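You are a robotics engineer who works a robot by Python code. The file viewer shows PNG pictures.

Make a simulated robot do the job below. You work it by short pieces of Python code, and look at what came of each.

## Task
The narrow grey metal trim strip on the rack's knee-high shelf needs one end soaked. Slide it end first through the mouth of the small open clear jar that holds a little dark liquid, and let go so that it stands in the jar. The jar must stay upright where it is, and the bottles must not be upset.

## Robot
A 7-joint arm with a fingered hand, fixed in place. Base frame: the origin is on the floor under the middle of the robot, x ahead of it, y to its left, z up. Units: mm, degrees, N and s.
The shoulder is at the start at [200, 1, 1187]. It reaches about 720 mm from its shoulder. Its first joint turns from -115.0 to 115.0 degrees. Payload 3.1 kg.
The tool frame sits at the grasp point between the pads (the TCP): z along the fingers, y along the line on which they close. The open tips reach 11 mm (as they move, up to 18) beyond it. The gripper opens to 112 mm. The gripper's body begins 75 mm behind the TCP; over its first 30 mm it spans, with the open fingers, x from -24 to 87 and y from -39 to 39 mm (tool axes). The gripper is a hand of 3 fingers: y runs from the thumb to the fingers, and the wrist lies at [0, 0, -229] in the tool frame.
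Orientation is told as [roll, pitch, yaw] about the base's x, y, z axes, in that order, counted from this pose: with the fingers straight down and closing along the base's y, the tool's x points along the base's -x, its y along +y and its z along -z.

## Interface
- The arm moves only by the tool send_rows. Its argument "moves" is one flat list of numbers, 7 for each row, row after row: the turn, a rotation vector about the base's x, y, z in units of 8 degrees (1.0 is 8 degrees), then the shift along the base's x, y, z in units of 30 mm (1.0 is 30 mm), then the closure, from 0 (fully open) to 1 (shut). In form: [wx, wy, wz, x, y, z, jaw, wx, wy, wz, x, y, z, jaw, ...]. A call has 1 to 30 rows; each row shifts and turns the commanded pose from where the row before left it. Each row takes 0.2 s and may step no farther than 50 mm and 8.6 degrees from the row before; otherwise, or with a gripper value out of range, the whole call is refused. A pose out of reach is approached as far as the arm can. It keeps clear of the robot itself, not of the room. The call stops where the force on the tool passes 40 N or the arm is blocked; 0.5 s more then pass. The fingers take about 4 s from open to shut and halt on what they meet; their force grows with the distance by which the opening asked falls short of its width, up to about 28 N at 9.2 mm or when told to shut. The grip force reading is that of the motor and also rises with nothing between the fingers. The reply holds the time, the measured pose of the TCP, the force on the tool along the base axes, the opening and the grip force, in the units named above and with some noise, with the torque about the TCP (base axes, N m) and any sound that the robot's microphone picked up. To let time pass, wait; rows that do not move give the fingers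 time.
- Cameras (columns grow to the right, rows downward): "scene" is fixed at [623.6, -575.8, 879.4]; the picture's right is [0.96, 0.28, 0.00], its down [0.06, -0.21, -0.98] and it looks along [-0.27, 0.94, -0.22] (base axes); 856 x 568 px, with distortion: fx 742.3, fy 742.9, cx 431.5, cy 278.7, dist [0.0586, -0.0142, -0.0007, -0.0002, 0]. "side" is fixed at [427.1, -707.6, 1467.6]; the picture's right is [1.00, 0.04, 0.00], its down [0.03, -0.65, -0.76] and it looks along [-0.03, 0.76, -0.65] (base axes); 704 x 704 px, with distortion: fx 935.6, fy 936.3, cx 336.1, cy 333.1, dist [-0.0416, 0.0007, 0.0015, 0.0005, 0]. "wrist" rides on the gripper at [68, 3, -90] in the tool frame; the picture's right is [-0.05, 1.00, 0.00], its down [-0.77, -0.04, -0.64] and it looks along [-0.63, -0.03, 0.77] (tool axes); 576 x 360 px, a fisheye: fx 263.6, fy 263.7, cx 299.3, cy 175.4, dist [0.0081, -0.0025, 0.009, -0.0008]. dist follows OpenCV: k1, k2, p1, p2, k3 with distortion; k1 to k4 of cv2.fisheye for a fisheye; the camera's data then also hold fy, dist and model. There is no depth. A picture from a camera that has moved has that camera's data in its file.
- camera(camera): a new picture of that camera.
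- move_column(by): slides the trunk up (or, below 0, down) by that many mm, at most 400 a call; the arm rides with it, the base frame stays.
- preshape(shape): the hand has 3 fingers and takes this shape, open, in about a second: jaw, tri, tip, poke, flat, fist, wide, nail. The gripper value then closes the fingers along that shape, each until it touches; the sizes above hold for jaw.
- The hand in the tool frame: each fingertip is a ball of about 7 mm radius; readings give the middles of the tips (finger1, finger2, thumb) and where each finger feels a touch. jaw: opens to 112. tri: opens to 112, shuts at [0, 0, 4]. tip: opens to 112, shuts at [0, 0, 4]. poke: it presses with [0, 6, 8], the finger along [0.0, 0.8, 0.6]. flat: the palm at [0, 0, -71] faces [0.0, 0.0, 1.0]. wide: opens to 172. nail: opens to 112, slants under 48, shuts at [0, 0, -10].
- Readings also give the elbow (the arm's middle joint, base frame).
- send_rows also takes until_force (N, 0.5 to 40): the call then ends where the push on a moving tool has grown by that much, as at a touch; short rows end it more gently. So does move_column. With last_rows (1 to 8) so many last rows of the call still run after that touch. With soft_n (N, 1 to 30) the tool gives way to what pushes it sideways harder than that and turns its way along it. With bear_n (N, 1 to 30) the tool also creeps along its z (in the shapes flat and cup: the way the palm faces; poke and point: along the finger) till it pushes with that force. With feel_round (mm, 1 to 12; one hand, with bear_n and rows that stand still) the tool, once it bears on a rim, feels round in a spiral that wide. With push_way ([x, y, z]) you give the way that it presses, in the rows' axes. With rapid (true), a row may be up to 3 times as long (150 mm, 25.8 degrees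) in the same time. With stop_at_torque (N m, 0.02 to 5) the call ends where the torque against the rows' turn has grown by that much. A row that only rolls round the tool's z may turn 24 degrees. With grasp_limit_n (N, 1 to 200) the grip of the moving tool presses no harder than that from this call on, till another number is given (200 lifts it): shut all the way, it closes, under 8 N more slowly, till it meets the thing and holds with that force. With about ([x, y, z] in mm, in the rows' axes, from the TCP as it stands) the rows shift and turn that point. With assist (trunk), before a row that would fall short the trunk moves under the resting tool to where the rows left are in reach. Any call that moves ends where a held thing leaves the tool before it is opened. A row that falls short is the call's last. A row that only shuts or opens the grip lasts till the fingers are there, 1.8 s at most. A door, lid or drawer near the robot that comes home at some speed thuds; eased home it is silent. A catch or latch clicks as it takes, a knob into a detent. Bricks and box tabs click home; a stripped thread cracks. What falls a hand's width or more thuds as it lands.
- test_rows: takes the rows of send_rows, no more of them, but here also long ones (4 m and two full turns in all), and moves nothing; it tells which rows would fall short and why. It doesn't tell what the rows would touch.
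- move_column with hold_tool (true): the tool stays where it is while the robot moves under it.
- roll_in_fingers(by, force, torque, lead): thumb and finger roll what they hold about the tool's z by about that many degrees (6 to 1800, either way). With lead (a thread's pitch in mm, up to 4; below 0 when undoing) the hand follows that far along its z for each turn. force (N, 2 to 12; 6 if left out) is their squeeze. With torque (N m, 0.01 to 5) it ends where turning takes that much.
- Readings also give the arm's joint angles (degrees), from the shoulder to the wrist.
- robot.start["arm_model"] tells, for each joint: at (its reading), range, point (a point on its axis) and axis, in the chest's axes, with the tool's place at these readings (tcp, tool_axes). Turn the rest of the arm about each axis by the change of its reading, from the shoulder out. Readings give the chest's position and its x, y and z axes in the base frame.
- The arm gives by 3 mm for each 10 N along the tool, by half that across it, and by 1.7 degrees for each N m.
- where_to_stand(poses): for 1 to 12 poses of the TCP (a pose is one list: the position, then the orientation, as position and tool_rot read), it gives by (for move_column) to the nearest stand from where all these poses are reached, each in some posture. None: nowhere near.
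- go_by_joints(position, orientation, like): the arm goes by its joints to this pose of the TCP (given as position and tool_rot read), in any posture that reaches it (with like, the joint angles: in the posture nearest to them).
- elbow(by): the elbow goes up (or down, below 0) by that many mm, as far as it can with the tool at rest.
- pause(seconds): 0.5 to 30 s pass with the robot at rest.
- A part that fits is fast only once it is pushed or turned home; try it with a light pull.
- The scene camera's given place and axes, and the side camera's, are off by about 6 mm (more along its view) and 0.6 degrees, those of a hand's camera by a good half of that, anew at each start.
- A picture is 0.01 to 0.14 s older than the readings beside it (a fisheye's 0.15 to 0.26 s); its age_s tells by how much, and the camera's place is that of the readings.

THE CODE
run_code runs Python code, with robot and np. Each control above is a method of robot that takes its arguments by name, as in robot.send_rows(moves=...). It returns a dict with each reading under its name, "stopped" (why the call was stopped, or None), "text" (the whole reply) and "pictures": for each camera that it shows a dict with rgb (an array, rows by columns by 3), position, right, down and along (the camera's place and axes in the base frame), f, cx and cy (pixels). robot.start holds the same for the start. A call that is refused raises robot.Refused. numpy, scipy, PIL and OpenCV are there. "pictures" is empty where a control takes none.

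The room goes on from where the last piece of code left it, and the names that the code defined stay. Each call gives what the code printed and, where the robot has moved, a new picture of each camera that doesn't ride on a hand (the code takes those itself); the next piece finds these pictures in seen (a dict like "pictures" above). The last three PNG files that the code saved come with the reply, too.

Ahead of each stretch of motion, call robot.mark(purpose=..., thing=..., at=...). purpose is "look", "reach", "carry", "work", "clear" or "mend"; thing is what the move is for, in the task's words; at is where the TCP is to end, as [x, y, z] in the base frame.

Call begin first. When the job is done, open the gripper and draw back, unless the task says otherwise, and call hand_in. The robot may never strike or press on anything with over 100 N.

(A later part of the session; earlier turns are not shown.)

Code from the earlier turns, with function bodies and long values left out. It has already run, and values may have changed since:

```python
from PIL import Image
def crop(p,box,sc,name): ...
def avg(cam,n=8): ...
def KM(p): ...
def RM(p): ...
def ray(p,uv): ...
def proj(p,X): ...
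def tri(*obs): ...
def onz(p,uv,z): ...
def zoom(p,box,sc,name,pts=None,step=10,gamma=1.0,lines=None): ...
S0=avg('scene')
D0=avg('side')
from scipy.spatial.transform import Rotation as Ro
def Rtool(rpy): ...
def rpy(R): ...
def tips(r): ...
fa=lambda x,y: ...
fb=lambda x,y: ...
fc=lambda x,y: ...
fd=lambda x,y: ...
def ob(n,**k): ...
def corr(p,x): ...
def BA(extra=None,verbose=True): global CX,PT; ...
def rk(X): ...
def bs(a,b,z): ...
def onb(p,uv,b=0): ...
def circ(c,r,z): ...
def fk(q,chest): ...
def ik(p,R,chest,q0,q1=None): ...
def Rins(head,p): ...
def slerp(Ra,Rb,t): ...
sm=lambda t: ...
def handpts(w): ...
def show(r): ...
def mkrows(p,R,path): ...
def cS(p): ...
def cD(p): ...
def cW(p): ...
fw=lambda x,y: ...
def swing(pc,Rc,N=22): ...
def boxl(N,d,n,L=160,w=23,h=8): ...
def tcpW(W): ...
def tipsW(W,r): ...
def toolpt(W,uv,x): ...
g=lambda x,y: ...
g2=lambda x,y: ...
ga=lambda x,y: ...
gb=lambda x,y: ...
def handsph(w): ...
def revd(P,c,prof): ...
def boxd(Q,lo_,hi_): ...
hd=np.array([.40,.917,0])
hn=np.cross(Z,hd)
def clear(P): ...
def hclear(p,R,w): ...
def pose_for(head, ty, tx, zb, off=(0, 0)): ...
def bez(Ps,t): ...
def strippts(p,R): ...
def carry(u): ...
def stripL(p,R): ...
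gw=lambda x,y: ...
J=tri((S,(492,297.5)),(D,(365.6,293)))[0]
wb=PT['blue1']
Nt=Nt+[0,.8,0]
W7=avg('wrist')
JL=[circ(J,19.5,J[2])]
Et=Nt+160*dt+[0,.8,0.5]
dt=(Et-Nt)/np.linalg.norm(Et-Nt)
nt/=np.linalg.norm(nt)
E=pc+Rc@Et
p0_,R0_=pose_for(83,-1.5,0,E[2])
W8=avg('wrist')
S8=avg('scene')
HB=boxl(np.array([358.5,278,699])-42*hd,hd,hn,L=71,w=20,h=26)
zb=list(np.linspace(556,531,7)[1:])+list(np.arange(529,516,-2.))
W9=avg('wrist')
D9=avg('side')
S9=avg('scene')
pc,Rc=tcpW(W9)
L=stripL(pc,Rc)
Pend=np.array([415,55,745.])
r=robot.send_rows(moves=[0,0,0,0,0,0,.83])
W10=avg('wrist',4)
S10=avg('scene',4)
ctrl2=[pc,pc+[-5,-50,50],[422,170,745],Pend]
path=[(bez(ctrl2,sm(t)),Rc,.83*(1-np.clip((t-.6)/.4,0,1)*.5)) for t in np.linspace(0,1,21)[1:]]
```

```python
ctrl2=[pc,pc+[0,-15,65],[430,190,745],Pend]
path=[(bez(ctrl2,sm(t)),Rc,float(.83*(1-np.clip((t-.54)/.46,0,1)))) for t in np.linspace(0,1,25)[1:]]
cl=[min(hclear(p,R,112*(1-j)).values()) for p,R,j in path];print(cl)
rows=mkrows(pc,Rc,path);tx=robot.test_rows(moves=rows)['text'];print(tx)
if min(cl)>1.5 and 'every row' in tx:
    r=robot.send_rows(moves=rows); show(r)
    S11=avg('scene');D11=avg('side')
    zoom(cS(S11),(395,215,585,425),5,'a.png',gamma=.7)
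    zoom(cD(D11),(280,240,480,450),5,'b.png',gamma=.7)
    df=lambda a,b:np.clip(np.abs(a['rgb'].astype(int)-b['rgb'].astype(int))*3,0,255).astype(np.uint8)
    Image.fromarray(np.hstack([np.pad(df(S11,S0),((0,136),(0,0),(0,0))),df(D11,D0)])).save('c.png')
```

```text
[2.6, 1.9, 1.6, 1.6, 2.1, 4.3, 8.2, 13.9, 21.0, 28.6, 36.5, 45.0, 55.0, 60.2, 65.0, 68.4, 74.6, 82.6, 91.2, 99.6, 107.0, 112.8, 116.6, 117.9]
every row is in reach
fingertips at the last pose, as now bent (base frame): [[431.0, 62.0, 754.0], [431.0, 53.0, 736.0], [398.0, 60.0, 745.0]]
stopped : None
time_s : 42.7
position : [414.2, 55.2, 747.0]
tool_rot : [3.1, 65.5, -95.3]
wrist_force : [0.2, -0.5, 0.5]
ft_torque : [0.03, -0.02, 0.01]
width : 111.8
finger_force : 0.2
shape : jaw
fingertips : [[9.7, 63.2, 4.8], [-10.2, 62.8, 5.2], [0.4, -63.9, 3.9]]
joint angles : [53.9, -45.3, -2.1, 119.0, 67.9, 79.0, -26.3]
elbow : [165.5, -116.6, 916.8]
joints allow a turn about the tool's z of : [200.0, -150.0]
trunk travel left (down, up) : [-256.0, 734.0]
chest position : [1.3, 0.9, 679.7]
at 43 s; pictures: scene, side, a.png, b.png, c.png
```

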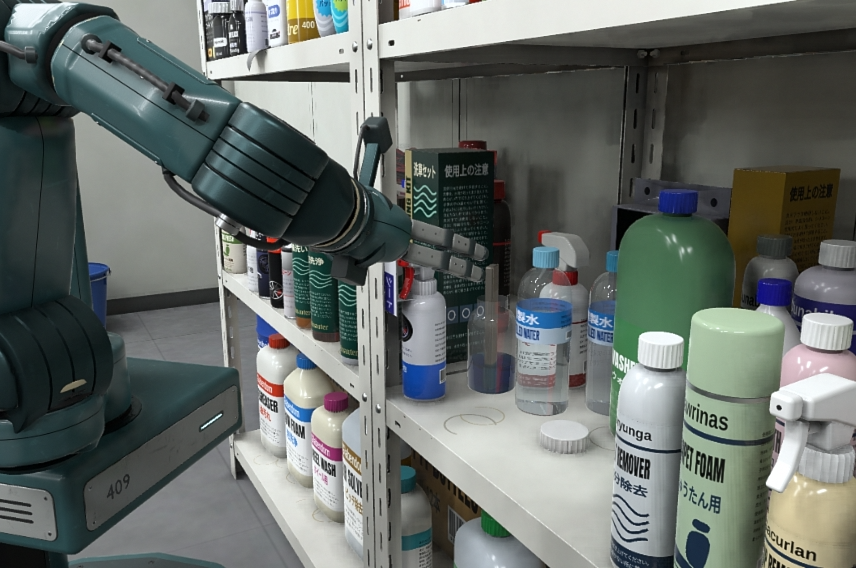

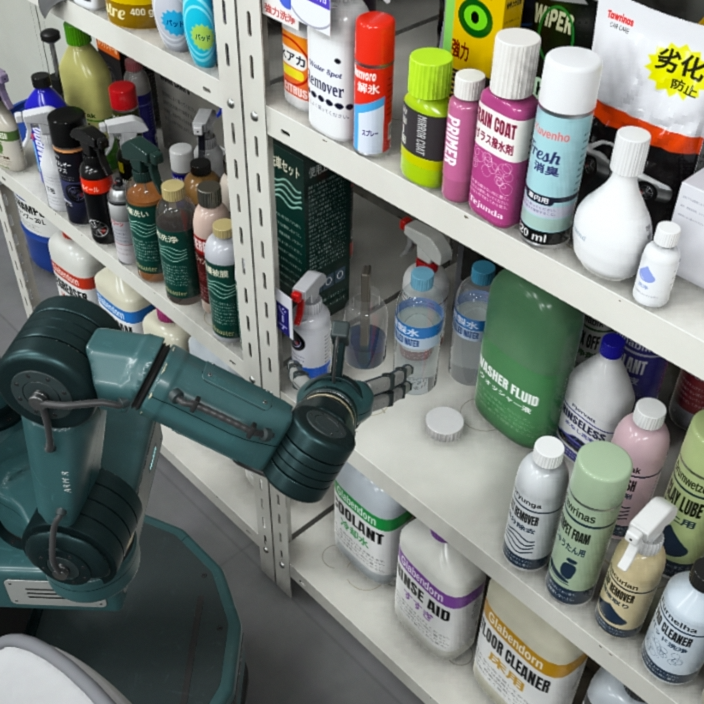

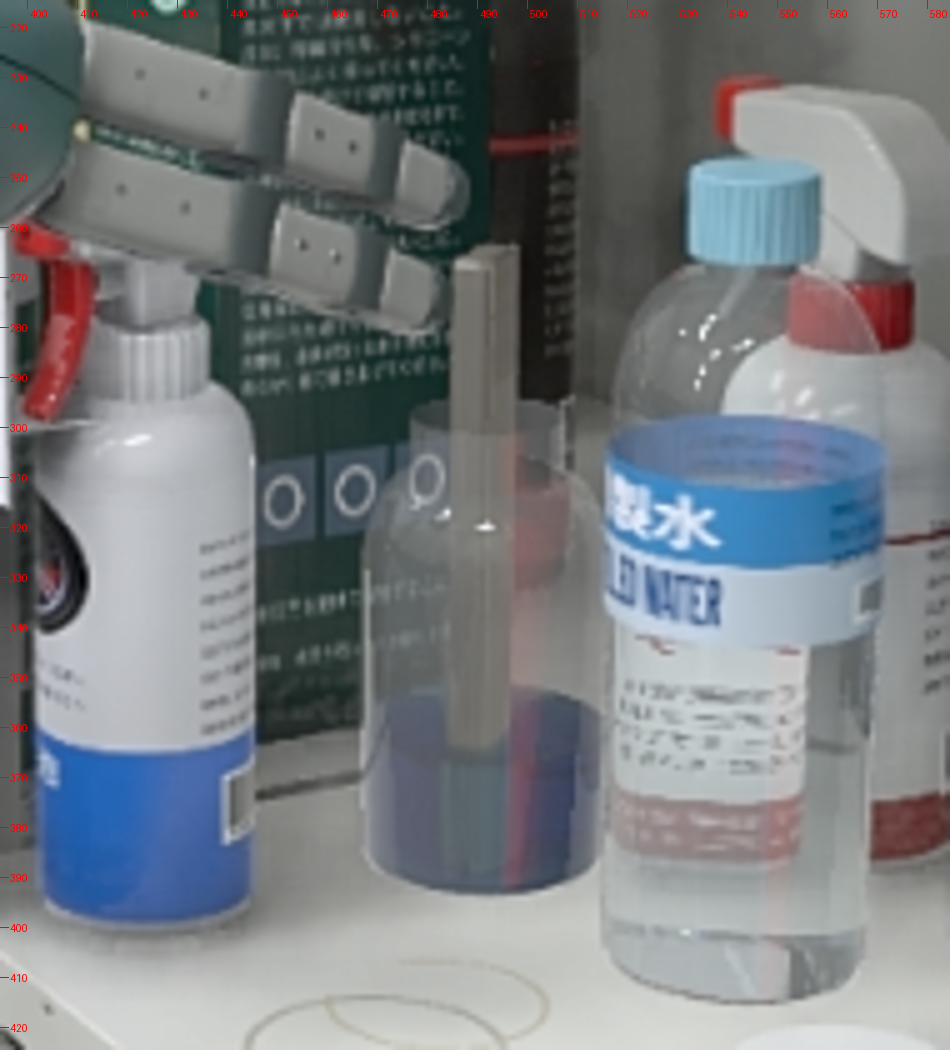

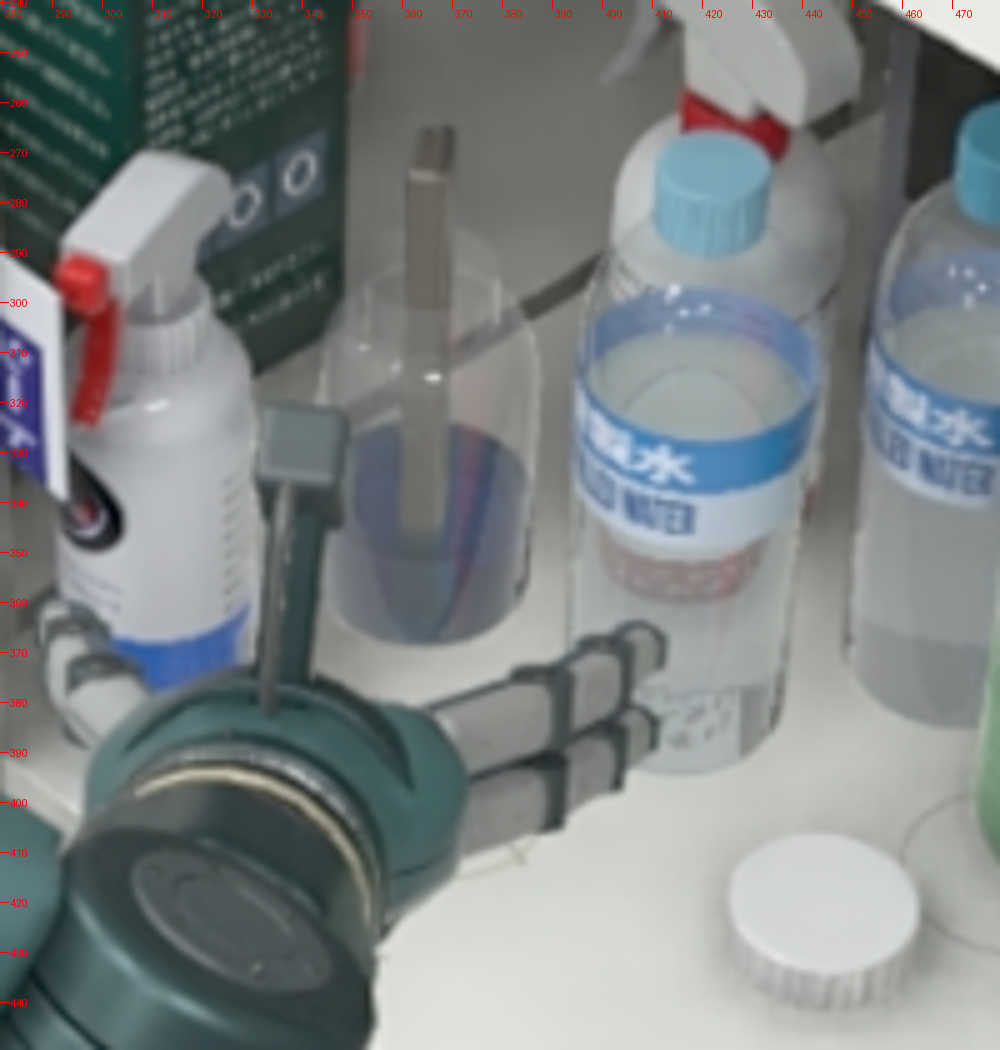

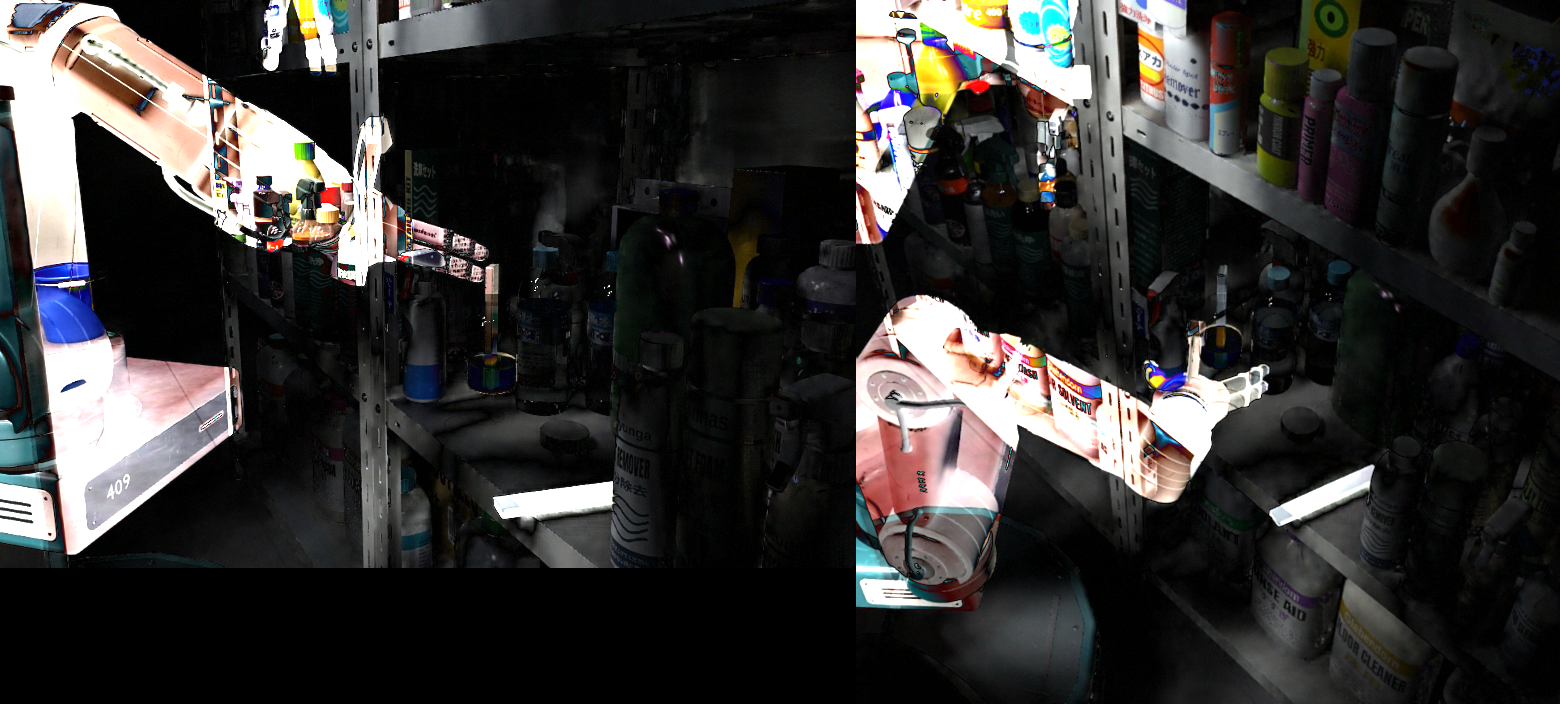

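Request:
hand_in()

```text
Handed in.
```

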